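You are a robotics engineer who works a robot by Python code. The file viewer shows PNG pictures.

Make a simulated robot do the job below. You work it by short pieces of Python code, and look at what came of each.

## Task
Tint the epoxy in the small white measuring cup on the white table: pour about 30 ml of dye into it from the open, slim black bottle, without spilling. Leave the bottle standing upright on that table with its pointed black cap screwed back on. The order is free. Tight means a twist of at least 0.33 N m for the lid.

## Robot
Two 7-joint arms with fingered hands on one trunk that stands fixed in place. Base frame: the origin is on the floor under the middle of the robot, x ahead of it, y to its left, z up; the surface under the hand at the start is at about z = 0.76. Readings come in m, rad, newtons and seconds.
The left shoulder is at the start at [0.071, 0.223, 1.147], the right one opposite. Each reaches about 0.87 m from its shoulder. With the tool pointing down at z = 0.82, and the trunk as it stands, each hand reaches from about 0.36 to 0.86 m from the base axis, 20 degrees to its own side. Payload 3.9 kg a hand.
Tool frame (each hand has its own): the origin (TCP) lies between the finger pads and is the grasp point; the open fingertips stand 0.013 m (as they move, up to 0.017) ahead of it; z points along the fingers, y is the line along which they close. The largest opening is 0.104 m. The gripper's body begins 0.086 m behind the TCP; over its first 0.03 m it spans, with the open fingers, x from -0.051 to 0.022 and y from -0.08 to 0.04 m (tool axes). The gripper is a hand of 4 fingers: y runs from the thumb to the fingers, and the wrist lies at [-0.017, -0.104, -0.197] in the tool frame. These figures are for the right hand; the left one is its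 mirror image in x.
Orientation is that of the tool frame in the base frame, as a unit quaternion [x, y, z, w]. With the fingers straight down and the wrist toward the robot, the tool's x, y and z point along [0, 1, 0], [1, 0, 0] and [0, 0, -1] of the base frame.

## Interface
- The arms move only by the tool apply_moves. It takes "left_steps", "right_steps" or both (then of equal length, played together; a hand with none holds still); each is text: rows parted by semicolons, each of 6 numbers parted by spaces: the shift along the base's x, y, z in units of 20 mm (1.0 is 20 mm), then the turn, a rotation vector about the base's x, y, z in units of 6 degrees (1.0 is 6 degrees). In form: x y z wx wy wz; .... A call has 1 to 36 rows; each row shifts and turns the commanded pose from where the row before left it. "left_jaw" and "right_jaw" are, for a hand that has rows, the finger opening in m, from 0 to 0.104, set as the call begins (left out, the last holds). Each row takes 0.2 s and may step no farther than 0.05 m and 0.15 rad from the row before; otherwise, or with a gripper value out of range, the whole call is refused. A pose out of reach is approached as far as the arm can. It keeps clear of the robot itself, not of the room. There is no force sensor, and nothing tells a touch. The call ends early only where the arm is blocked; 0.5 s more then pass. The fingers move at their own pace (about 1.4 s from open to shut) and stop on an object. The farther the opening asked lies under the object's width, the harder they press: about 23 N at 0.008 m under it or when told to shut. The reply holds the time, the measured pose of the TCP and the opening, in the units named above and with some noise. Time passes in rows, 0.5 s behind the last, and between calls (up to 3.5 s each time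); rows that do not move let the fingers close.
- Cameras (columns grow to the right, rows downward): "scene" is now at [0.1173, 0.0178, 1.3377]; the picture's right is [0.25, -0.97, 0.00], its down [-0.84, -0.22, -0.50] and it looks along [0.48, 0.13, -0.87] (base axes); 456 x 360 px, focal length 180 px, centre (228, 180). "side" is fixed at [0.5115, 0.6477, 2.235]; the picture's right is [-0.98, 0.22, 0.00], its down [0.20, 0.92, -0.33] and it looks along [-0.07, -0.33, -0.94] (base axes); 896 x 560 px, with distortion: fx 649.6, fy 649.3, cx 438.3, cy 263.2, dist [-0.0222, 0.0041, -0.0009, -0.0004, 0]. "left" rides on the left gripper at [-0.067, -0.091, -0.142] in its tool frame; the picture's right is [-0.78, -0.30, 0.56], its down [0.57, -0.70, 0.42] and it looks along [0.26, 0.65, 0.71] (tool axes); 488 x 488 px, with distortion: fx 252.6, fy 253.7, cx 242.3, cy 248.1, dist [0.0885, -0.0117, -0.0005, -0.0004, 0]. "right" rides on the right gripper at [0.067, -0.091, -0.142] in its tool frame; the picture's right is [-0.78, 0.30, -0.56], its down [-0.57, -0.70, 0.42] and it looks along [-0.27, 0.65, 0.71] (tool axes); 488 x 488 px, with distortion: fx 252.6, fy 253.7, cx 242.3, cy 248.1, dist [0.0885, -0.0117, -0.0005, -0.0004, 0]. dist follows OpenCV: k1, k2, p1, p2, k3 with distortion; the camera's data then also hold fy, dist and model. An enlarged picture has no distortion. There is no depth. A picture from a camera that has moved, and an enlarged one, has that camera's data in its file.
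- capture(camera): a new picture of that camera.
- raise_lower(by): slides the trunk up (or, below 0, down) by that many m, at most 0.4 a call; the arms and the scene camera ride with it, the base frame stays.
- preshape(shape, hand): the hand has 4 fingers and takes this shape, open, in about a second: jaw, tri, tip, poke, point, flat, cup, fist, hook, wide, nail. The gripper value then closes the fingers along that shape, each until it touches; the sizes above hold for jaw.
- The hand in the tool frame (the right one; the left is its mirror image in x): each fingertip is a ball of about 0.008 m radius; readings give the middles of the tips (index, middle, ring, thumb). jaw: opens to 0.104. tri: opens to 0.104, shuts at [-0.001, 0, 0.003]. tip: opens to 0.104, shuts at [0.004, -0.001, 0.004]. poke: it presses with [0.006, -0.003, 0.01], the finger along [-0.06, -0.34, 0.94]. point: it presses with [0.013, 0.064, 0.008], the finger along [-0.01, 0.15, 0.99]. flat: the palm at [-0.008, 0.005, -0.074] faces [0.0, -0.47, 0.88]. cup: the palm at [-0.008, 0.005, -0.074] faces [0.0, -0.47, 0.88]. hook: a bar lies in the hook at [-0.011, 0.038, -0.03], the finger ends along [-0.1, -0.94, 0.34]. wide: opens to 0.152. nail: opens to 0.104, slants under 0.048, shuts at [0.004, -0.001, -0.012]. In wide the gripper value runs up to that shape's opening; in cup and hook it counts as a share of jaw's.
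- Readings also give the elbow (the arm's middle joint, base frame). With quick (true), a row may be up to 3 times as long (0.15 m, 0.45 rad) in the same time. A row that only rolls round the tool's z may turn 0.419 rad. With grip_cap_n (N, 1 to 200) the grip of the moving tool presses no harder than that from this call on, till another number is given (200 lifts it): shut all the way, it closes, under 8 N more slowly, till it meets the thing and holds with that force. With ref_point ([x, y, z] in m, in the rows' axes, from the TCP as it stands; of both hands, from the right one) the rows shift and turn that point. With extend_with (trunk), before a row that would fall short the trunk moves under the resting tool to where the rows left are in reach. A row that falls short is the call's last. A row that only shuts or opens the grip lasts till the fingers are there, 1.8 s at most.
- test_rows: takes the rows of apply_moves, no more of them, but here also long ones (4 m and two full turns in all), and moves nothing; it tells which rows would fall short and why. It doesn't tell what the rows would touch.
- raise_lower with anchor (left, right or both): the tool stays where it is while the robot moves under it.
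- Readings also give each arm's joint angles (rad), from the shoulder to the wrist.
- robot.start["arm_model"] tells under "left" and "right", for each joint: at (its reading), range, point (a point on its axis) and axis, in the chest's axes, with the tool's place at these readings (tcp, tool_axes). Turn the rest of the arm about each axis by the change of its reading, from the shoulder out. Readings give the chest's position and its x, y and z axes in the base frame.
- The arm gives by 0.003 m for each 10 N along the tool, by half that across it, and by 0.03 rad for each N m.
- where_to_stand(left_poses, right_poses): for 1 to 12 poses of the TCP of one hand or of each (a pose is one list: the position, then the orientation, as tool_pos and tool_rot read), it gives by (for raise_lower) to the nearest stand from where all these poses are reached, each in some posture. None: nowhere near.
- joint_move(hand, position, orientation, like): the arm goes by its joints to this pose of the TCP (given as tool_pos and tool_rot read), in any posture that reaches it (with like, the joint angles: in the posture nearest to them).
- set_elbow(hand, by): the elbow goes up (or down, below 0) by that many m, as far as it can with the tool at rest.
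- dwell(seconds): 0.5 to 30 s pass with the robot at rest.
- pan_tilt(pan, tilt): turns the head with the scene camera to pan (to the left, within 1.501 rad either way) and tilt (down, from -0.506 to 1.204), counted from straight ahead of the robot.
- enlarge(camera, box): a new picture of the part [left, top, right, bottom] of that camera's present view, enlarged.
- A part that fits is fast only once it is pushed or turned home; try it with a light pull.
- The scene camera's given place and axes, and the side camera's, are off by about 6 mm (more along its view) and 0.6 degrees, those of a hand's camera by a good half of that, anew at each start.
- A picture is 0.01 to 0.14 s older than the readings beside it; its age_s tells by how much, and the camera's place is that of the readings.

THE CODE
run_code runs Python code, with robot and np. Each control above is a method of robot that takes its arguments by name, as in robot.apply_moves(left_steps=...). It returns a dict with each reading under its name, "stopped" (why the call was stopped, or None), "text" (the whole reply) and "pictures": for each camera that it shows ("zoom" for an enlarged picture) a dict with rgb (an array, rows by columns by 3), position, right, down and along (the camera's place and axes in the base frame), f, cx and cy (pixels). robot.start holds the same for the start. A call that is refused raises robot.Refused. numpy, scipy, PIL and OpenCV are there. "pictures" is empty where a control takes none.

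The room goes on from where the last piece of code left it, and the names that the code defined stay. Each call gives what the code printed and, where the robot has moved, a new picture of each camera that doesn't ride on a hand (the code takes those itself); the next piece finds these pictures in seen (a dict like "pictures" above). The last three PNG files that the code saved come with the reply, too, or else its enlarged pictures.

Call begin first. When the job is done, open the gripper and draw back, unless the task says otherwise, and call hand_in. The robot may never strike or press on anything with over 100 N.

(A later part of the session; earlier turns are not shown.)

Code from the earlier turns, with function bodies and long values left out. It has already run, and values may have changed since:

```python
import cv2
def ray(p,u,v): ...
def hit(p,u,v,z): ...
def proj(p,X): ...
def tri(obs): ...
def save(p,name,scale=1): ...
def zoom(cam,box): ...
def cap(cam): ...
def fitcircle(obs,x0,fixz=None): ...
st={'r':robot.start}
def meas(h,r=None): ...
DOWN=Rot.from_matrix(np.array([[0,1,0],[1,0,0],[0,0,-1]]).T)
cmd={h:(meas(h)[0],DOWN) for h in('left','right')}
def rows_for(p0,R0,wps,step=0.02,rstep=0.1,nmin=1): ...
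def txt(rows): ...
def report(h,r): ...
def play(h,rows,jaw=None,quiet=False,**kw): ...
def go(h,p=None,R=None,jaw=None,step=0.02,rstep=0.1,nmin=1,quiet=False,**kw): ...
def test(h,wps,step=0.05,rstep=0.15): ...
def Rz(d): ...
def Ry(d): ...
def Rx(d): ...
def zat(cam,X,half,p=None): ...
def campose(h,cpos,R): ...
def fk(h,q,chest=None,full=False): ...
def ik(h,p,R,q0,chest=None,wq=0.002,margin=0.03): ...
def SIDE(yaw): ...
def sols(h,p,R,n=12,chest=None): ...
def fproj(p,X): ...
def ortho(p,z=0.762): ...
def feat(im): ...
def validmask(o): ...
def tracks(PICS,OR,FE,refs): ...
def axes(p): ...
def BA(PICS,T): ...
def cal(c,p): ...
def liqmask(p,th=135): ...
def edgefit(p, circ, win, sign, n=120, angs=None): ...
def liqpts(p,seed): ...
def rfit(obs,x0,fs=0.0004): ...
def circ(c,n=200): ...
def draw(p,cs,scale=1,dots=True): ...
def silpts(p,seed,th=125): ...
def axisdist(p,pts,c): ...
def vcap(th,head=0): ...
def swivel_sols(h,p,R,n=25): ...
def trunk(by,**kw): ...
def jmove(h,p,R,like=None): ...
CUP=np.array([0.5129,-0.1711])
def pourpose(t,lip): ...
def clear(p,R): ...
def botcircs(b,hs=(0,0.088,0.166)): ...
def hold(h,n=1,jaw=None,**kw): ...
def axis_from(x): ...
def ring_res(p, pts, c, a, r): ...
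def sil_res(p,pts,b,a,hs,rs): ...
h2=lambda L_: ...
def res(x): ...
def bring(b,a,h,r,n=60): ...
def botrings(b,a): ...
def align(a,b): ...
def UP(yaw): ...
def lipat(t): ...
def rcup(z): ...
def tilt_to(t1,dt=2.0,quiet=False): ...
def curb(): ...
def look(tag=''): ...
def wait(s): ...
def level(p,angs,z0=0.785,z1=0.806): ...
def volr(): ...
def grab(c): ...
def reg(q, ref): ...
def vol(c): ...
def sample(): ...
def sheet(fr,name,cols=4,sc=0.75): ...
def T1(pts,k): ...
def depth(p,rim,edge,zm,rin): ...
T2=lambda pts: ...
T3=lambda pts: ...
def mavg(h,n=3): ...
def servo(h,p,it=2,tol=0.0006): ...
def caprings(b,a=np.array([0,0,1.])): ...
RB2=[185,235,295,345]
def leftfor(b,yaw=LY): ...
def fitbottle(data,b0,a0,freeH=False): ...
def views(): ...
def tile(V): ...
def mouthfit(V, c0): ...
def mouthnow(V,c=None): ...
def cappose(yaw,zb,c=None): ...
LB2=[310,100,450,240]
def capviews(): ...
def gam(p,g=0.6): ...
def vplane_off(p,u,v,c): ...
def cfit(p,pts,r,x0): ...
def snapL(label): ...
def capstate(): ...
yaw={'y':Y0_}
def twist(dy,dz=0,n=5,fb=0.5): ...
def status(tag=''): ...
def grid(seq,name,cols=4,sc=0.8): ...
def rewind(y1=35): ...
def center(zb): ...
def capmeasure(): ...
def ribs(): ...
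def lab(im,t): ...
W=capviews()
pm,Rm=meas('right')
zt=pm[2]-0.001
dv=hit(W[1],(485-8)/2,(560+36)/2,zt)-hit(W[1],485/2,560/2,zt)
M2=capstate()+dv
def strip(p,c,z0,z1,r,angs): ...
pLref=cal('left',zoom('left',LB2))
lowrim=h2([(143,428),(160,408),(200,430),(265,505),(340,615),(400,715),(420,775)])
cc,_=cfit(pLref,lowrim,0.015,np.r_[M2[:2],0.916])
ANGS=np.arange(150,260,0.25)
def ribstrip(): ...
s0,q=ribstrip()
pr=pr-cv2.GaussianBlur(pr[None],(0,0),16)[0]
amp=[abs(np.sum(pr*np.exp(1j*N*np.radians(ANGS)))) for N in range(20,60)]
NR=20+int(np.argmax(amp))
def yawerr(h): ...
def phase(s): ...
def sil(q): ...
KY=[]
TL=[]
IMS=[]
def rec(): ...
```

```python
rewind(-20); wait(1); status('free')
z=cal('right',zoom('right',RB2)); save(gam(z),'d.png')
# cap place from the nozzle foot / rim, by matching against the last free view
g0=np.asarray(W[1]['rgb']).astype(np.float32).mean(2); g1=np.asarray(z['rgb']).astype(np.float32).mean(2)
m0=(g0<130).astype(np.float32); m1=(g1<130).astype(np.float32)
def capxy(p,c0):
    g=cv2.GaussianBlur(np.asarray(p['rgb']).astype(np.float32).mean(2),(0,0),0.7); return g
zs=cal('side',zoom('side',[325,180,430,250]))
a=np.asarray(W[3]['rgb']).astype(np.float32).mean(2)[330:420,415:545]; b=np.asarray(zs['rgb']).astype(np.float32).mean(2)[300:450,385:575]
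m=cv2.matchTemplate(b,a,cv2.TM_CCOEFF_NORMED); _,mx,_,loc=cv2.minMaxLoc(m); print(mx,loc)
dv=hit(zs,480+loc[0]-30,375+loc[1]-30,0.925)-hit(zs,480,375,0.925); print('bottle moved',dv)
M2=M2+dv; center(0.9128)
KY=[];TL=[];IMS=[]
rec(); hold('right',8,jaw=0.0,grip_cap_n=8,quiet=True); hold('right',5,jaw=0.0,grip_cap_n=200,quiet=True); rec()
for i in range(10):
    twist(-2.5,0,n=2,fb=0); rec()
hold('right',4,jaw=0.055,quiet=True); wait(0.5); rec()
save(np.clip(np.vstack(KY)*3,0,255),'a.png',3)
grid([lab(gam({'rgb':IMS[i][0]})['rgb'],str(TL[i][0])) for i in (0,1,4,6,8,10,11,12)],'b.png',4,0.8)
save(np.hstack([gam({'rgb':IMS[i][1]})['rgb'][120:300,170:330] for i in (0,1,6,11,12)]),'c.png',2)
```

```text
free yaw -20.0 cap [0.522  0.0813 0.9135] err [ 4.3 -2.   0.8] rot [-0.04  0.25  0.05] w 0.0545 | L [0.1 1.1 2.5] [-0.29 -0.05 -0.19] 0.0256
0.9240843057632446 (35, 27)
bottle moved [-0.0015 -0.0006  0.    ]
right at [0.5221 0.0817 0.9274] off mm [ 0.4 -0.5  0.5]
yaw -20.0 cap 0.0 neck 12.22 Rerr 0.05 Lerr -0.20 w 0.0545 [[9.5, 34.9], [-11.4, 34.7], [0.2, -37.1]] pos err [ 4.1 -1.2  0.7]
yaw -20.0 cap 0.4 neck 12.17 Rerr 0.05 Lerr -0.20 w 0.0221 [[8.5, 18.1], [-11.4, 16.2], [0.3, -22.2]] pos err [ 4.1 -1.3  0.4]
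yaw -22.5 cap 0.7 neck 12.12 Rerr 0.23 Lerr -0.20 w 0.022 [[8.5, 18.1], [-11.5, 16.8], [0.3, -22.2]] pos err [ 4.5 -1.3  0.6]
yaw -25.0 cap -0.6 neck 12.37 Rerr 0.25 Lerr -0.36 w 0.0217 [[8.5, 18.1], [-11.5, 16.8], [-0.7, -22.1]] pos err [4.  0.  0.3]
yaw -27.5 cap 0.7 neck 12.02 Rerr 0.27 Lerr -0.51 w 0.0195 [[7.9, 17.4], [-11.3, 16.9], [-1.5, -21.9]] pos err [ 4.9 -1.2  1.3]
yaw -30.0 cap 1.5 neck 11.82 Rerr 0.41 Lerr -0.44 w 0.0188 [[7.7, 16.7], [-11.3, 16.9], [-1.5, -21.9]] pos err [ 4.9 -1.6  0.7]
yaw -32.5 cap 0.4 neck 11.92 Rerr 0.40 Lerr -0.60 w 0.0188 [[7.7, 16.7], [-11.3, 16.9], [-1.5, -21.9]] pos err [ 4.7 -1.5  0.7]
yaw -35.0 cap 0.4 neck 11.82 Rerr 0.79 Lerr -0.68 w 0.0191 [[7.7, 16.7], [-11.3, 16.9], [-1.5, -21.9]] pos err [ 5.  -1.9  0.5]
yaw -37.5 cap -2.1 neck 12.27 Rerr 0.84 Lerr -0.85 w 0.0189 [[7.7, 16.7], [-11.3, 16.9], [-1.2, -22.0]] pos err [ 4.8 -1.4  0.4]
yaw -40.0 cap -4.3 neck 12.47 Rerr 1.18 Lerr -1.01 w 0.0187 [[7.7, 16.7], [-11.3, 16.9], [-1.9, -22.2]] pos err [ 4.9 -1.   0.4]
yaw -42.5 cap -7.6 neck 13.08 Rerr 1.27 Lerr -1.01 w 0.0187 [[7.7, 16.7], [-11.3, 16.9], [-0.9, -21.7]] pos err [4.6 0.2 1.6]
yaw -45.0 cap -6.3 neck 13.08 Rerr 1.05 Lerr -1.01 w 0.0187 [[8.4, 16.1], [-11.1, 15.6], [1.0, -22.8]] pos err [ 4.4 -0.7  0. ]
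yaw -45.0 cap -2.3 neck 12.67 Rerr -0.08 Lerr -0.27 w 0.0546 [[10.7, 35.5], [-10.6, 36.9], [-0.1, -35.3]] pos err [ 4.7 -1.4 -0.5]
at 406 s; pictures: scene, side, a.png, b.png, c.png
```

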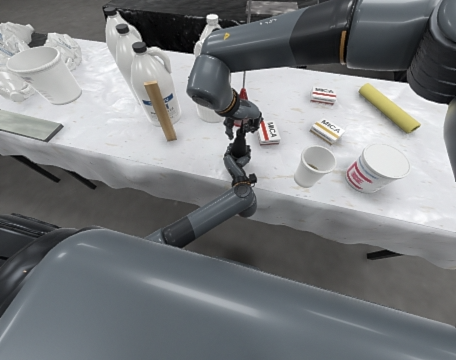

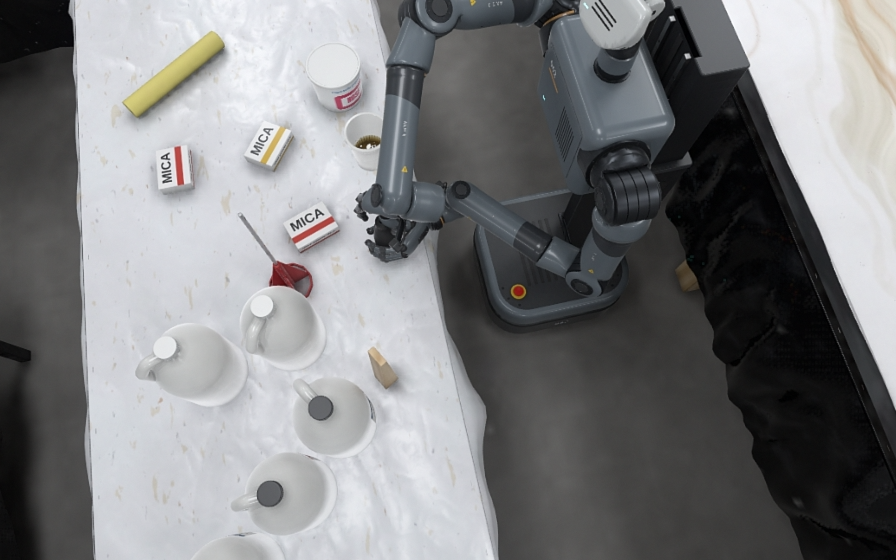

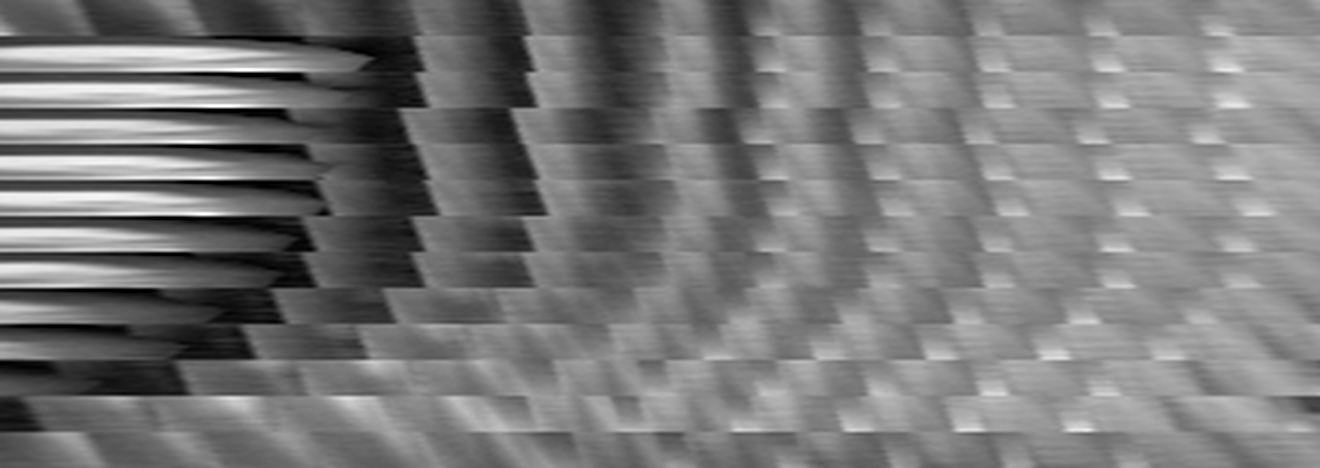

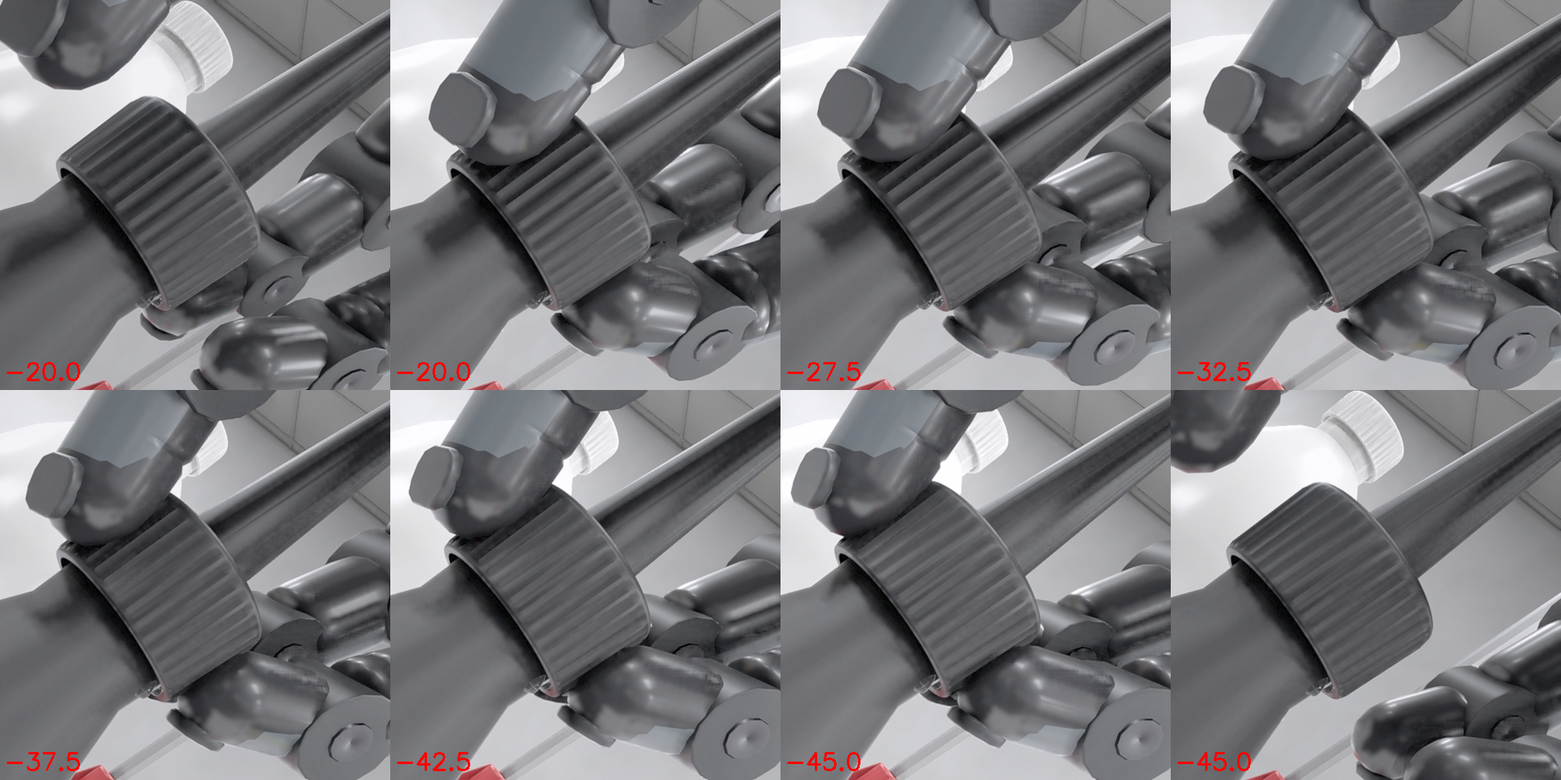

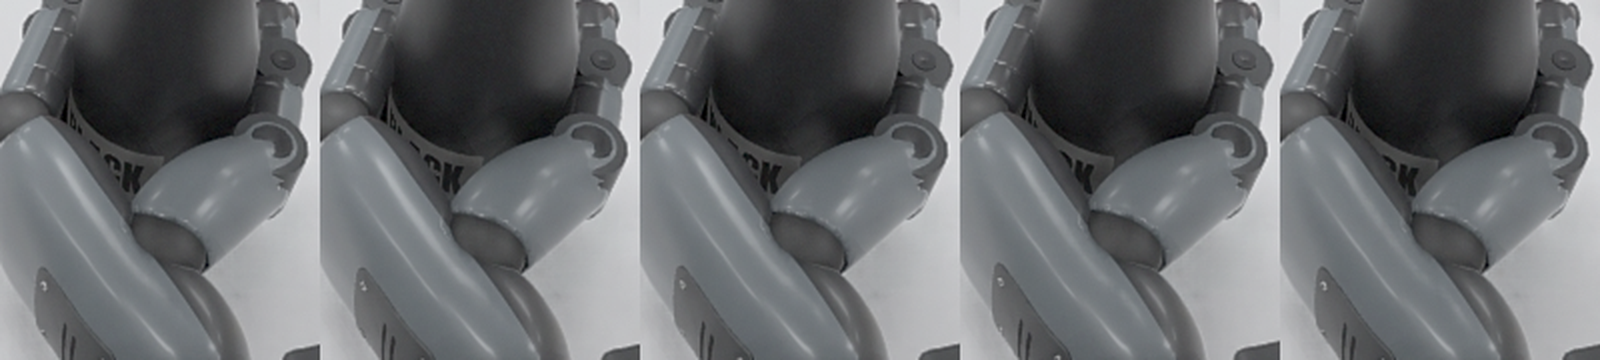

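```python
go('right',cmd['right'][0]+[0,0,0.10],step=0.008)
go('right',[0.54,-0.08,1.06],Rz(5)*Rx(15)*DOWN,step=0.015,rstep=0.06)
pp=cap('right'); u,v=proj(pp,[0.52,0.08,0.87])[0]; RBB=[max(0,u-85),v-85,max(0,u-85)+170,v+85]
V3=views()
for j in (0.029,0.035,0.045): hold('left',4,jaw=j,quiet=True)
wait(1); V4=views()
hold('left',5,jaw=0.104); wait(0.5); V5=views()
save(np.vstack([tile(V3),tile(V4),tile(V5)]),'a.png',0.8)
```

```text
right t 409.0 pos [0.5206 0.082  1.0282] err mm [ 2.6 -0.4  1.5] rot err deg [-0.04  0.11  0.18] w 0.0546 q [2.077, 0.407, -1.674, 1.328, -1.55, 1.653, -1.114] stop None
right t 413.5 pos [ 0.5442 -0.0827  1.0593] err mm [ 4.2 -2.7 -0.7] rot err deg [ 0.23 -0.29  0.36] w 0.0546 q [1.829, 1.384, -1.602, 1.92, -1.545, 0.869, -2.15] stop None
left t 424.3 pos [0.5547 0.0704 0.8276] err mm [0.2 1.1 2.2] rot err deg [-0.21 -0.06 -0.27] w 0.0962 q [-0.003, 0.234, -0.754, 1.871, 1.824, 1.178, -0.168] stop None
at 426 s; pictures: scene, side, a.png
```

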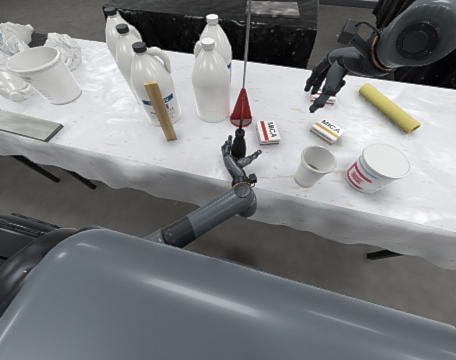

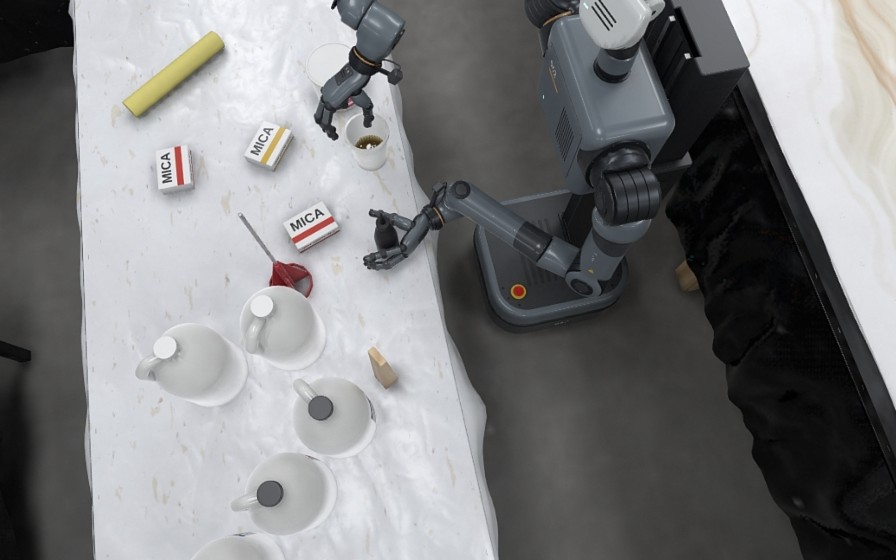

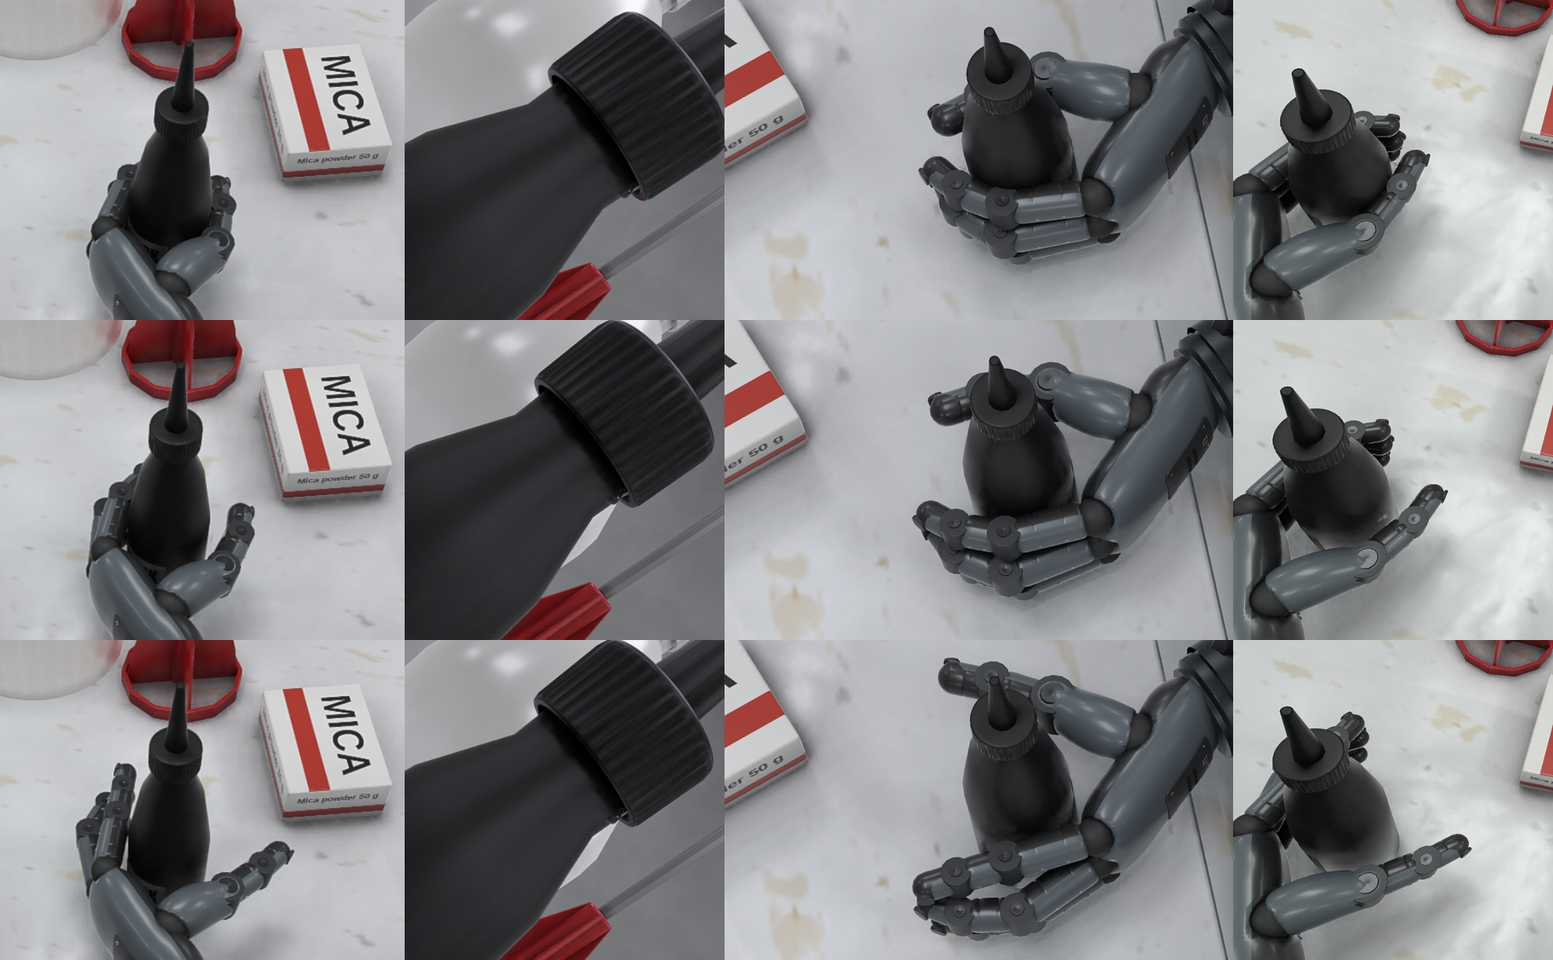

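```python
p0,R0=cmd['left']
wp=[(p0+R0.apply([0,0.008,-0.02])+[0,0,0.003],R0),(p0+R0.apply([0,0.008,-0.10])+[0,0,0.005],R0),(np.array([0.43,0.24,0.85]),R0)]
t=test('left',wp)
if 'every row' in t['text']:
    play('left',rows_for(p0,R0,wp[:2],step=0.006)); play('left',rows_for(*cmd['left'],wp[2:],step=0.012))
```

```text
every row is in reach
left fingertips at the last pose, as now bent (base frame): [[0.448, 0.298, 0.864], [0.449, 0.298, 0.841], [0.444, 0.299, 0.817], [0.415, 0.183, 0.853]]
left t 431.7 pos [0.4611 0.1043 0.836 ] err mm [1.  1.4 2.7] rot err deg [-0.21 -0.06 -0.27] w 0.0962 q [-0.25, 0.412, -0.838, 2.154, 1.73, 1.23, -0.138] stop None
left t 434.6 pos [0.4298 0.2406 0.8533] err mm [-0.2  0.6  3.3] rot err deg [-0.3  -0.05 -0.35] w 0.0962 q [-0.487, 0.798, -0.56, 2.389, 1.902, 1.127, 0.044] stop None
at 435 s; pictures: scene, side
```

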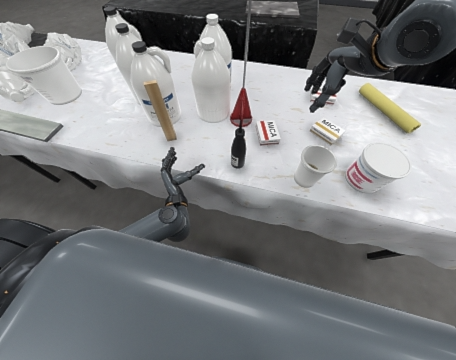

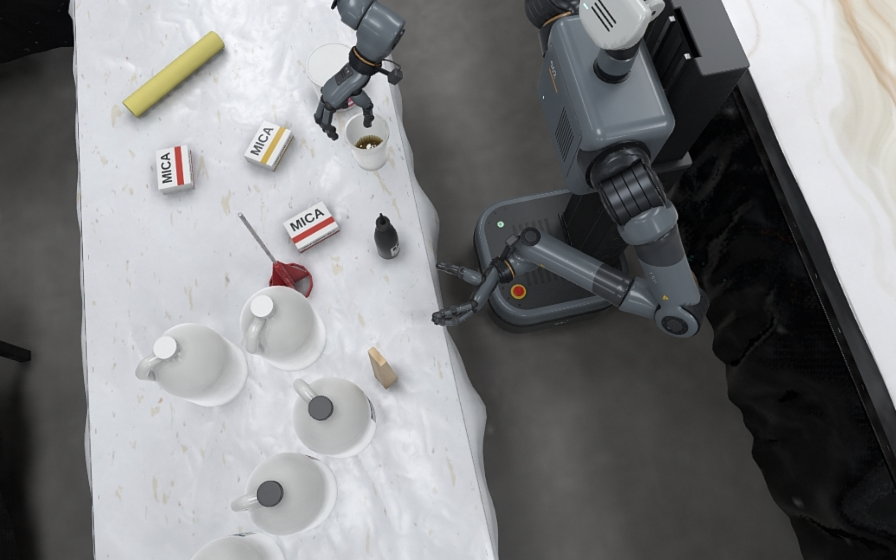

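```python
go('left',[0.44,0.27,0.93],step=0.012)
R=Rz(-10)*Ry(15)*Rx(10)*DOWN
go('right',campose('right',(0.50,-0.175,1.20),R),R,jaw=0.104,step=0.015,rstep=0.06); wait(1)
zt=cal('right',zat('right',[*CUP,0.85],62)); save(zt,'a.png',1.6)
go('right',[0.48,-0.33,1.12],Rz(-15)*Ry(10)*Rx(10)*DOWN,step=0.015); wait(1)
print('side',vol('side'))
save(zoom('side',[250,95,520,285]),'b.png'); save(zoom('scene',[190,105,350,205]),'c.png',2)
```

```text
left t 439.5 pos [0.439  0.2705 0.9326] err mm [-1.   0.5  2.6] rot err deg [-0.17 -0.4  -0.19] w 0.0961 q [-0.845, -0.103, 0.012, 2.508, 2.726, 0.182, -1.14] stop None
right t 442.2 pos [ 0.5458 -0.2247  1.0295] err mm [ 5.  -0.5 -0.6] rot err deg [ 0.34 -0.42  0.22] w 0.1028 q [1.752, 1.553, -1.663, 1.775, -1.388, 1.093, -2.33] stop None
right t 446.8 pos [ 0.4858 -0.3304  1.1195] err mm [ 5.8 -0.4 -0.5] rot err deg [ 0.34 -0.21  0.27] w 0.1028 q [1.817, 1.955, -1.546, 1.878, -1.333, 1.272, -2.508] stop None
side (29.6, 89)
at 449 s; pictures: scene, side, a.png, b.png, c.png
```

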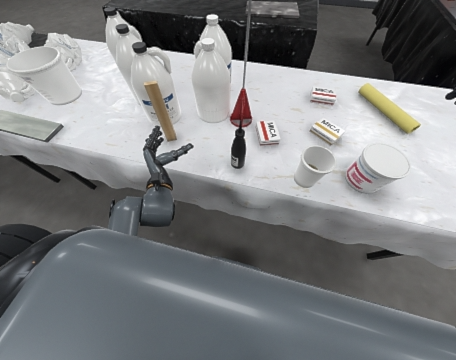

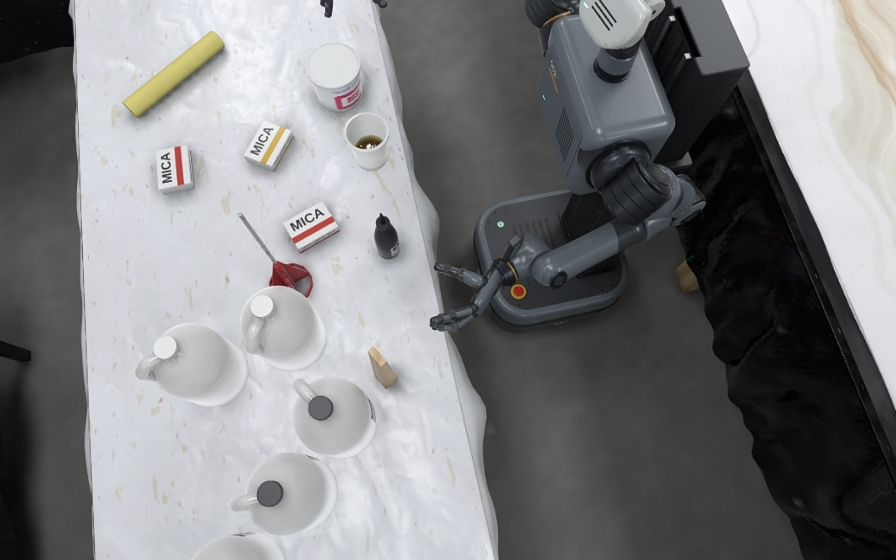

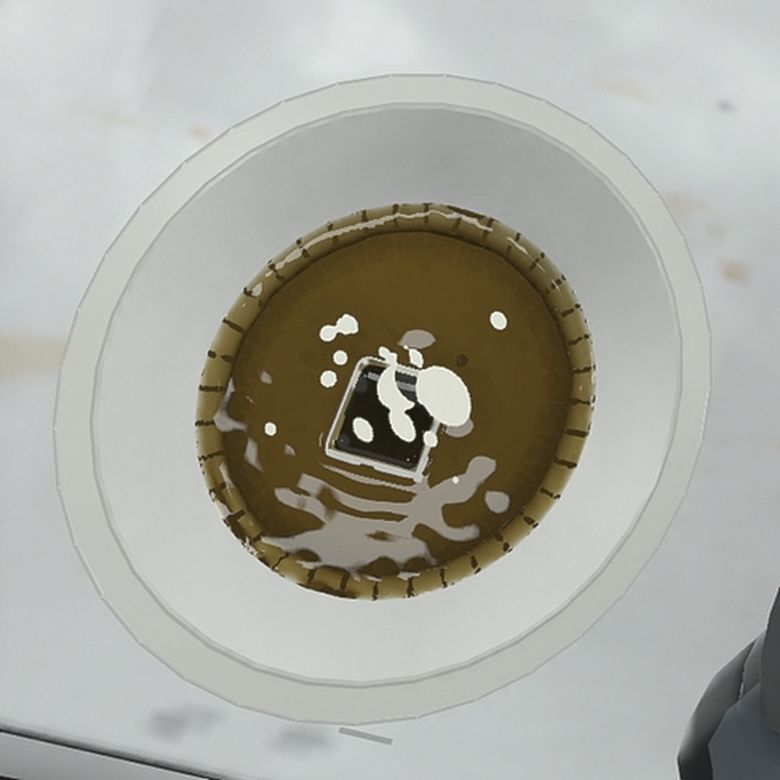

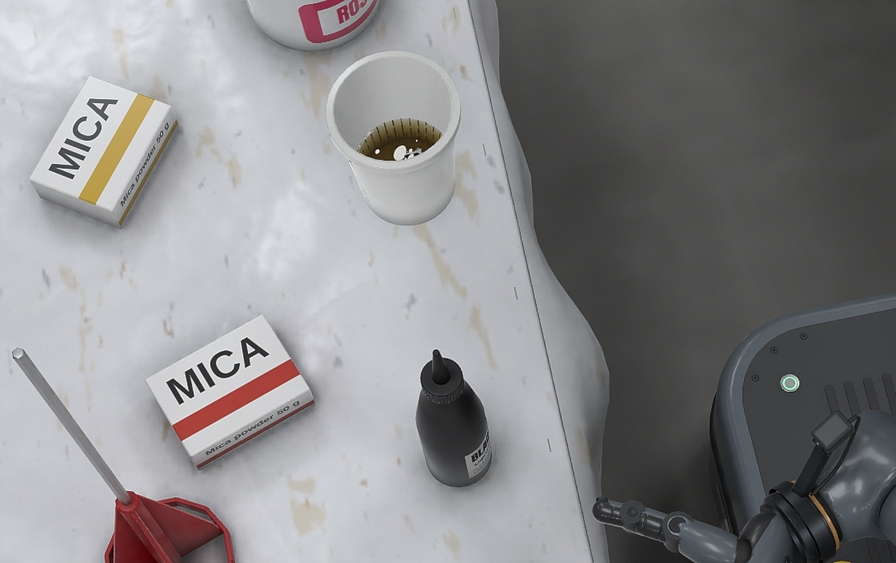

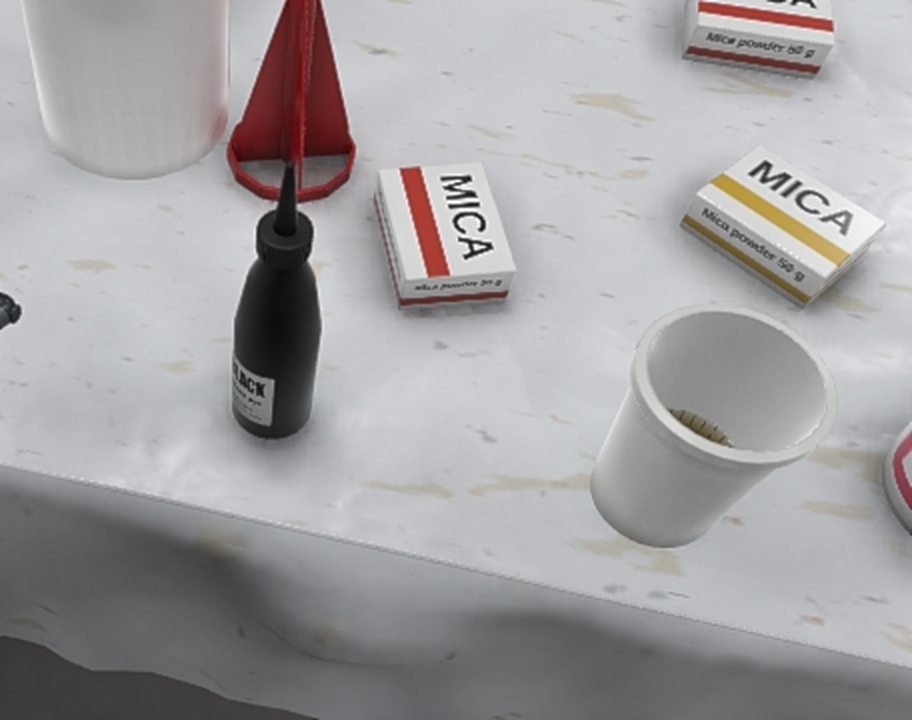

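Request:
hand_in()

```text
Handed in.
```

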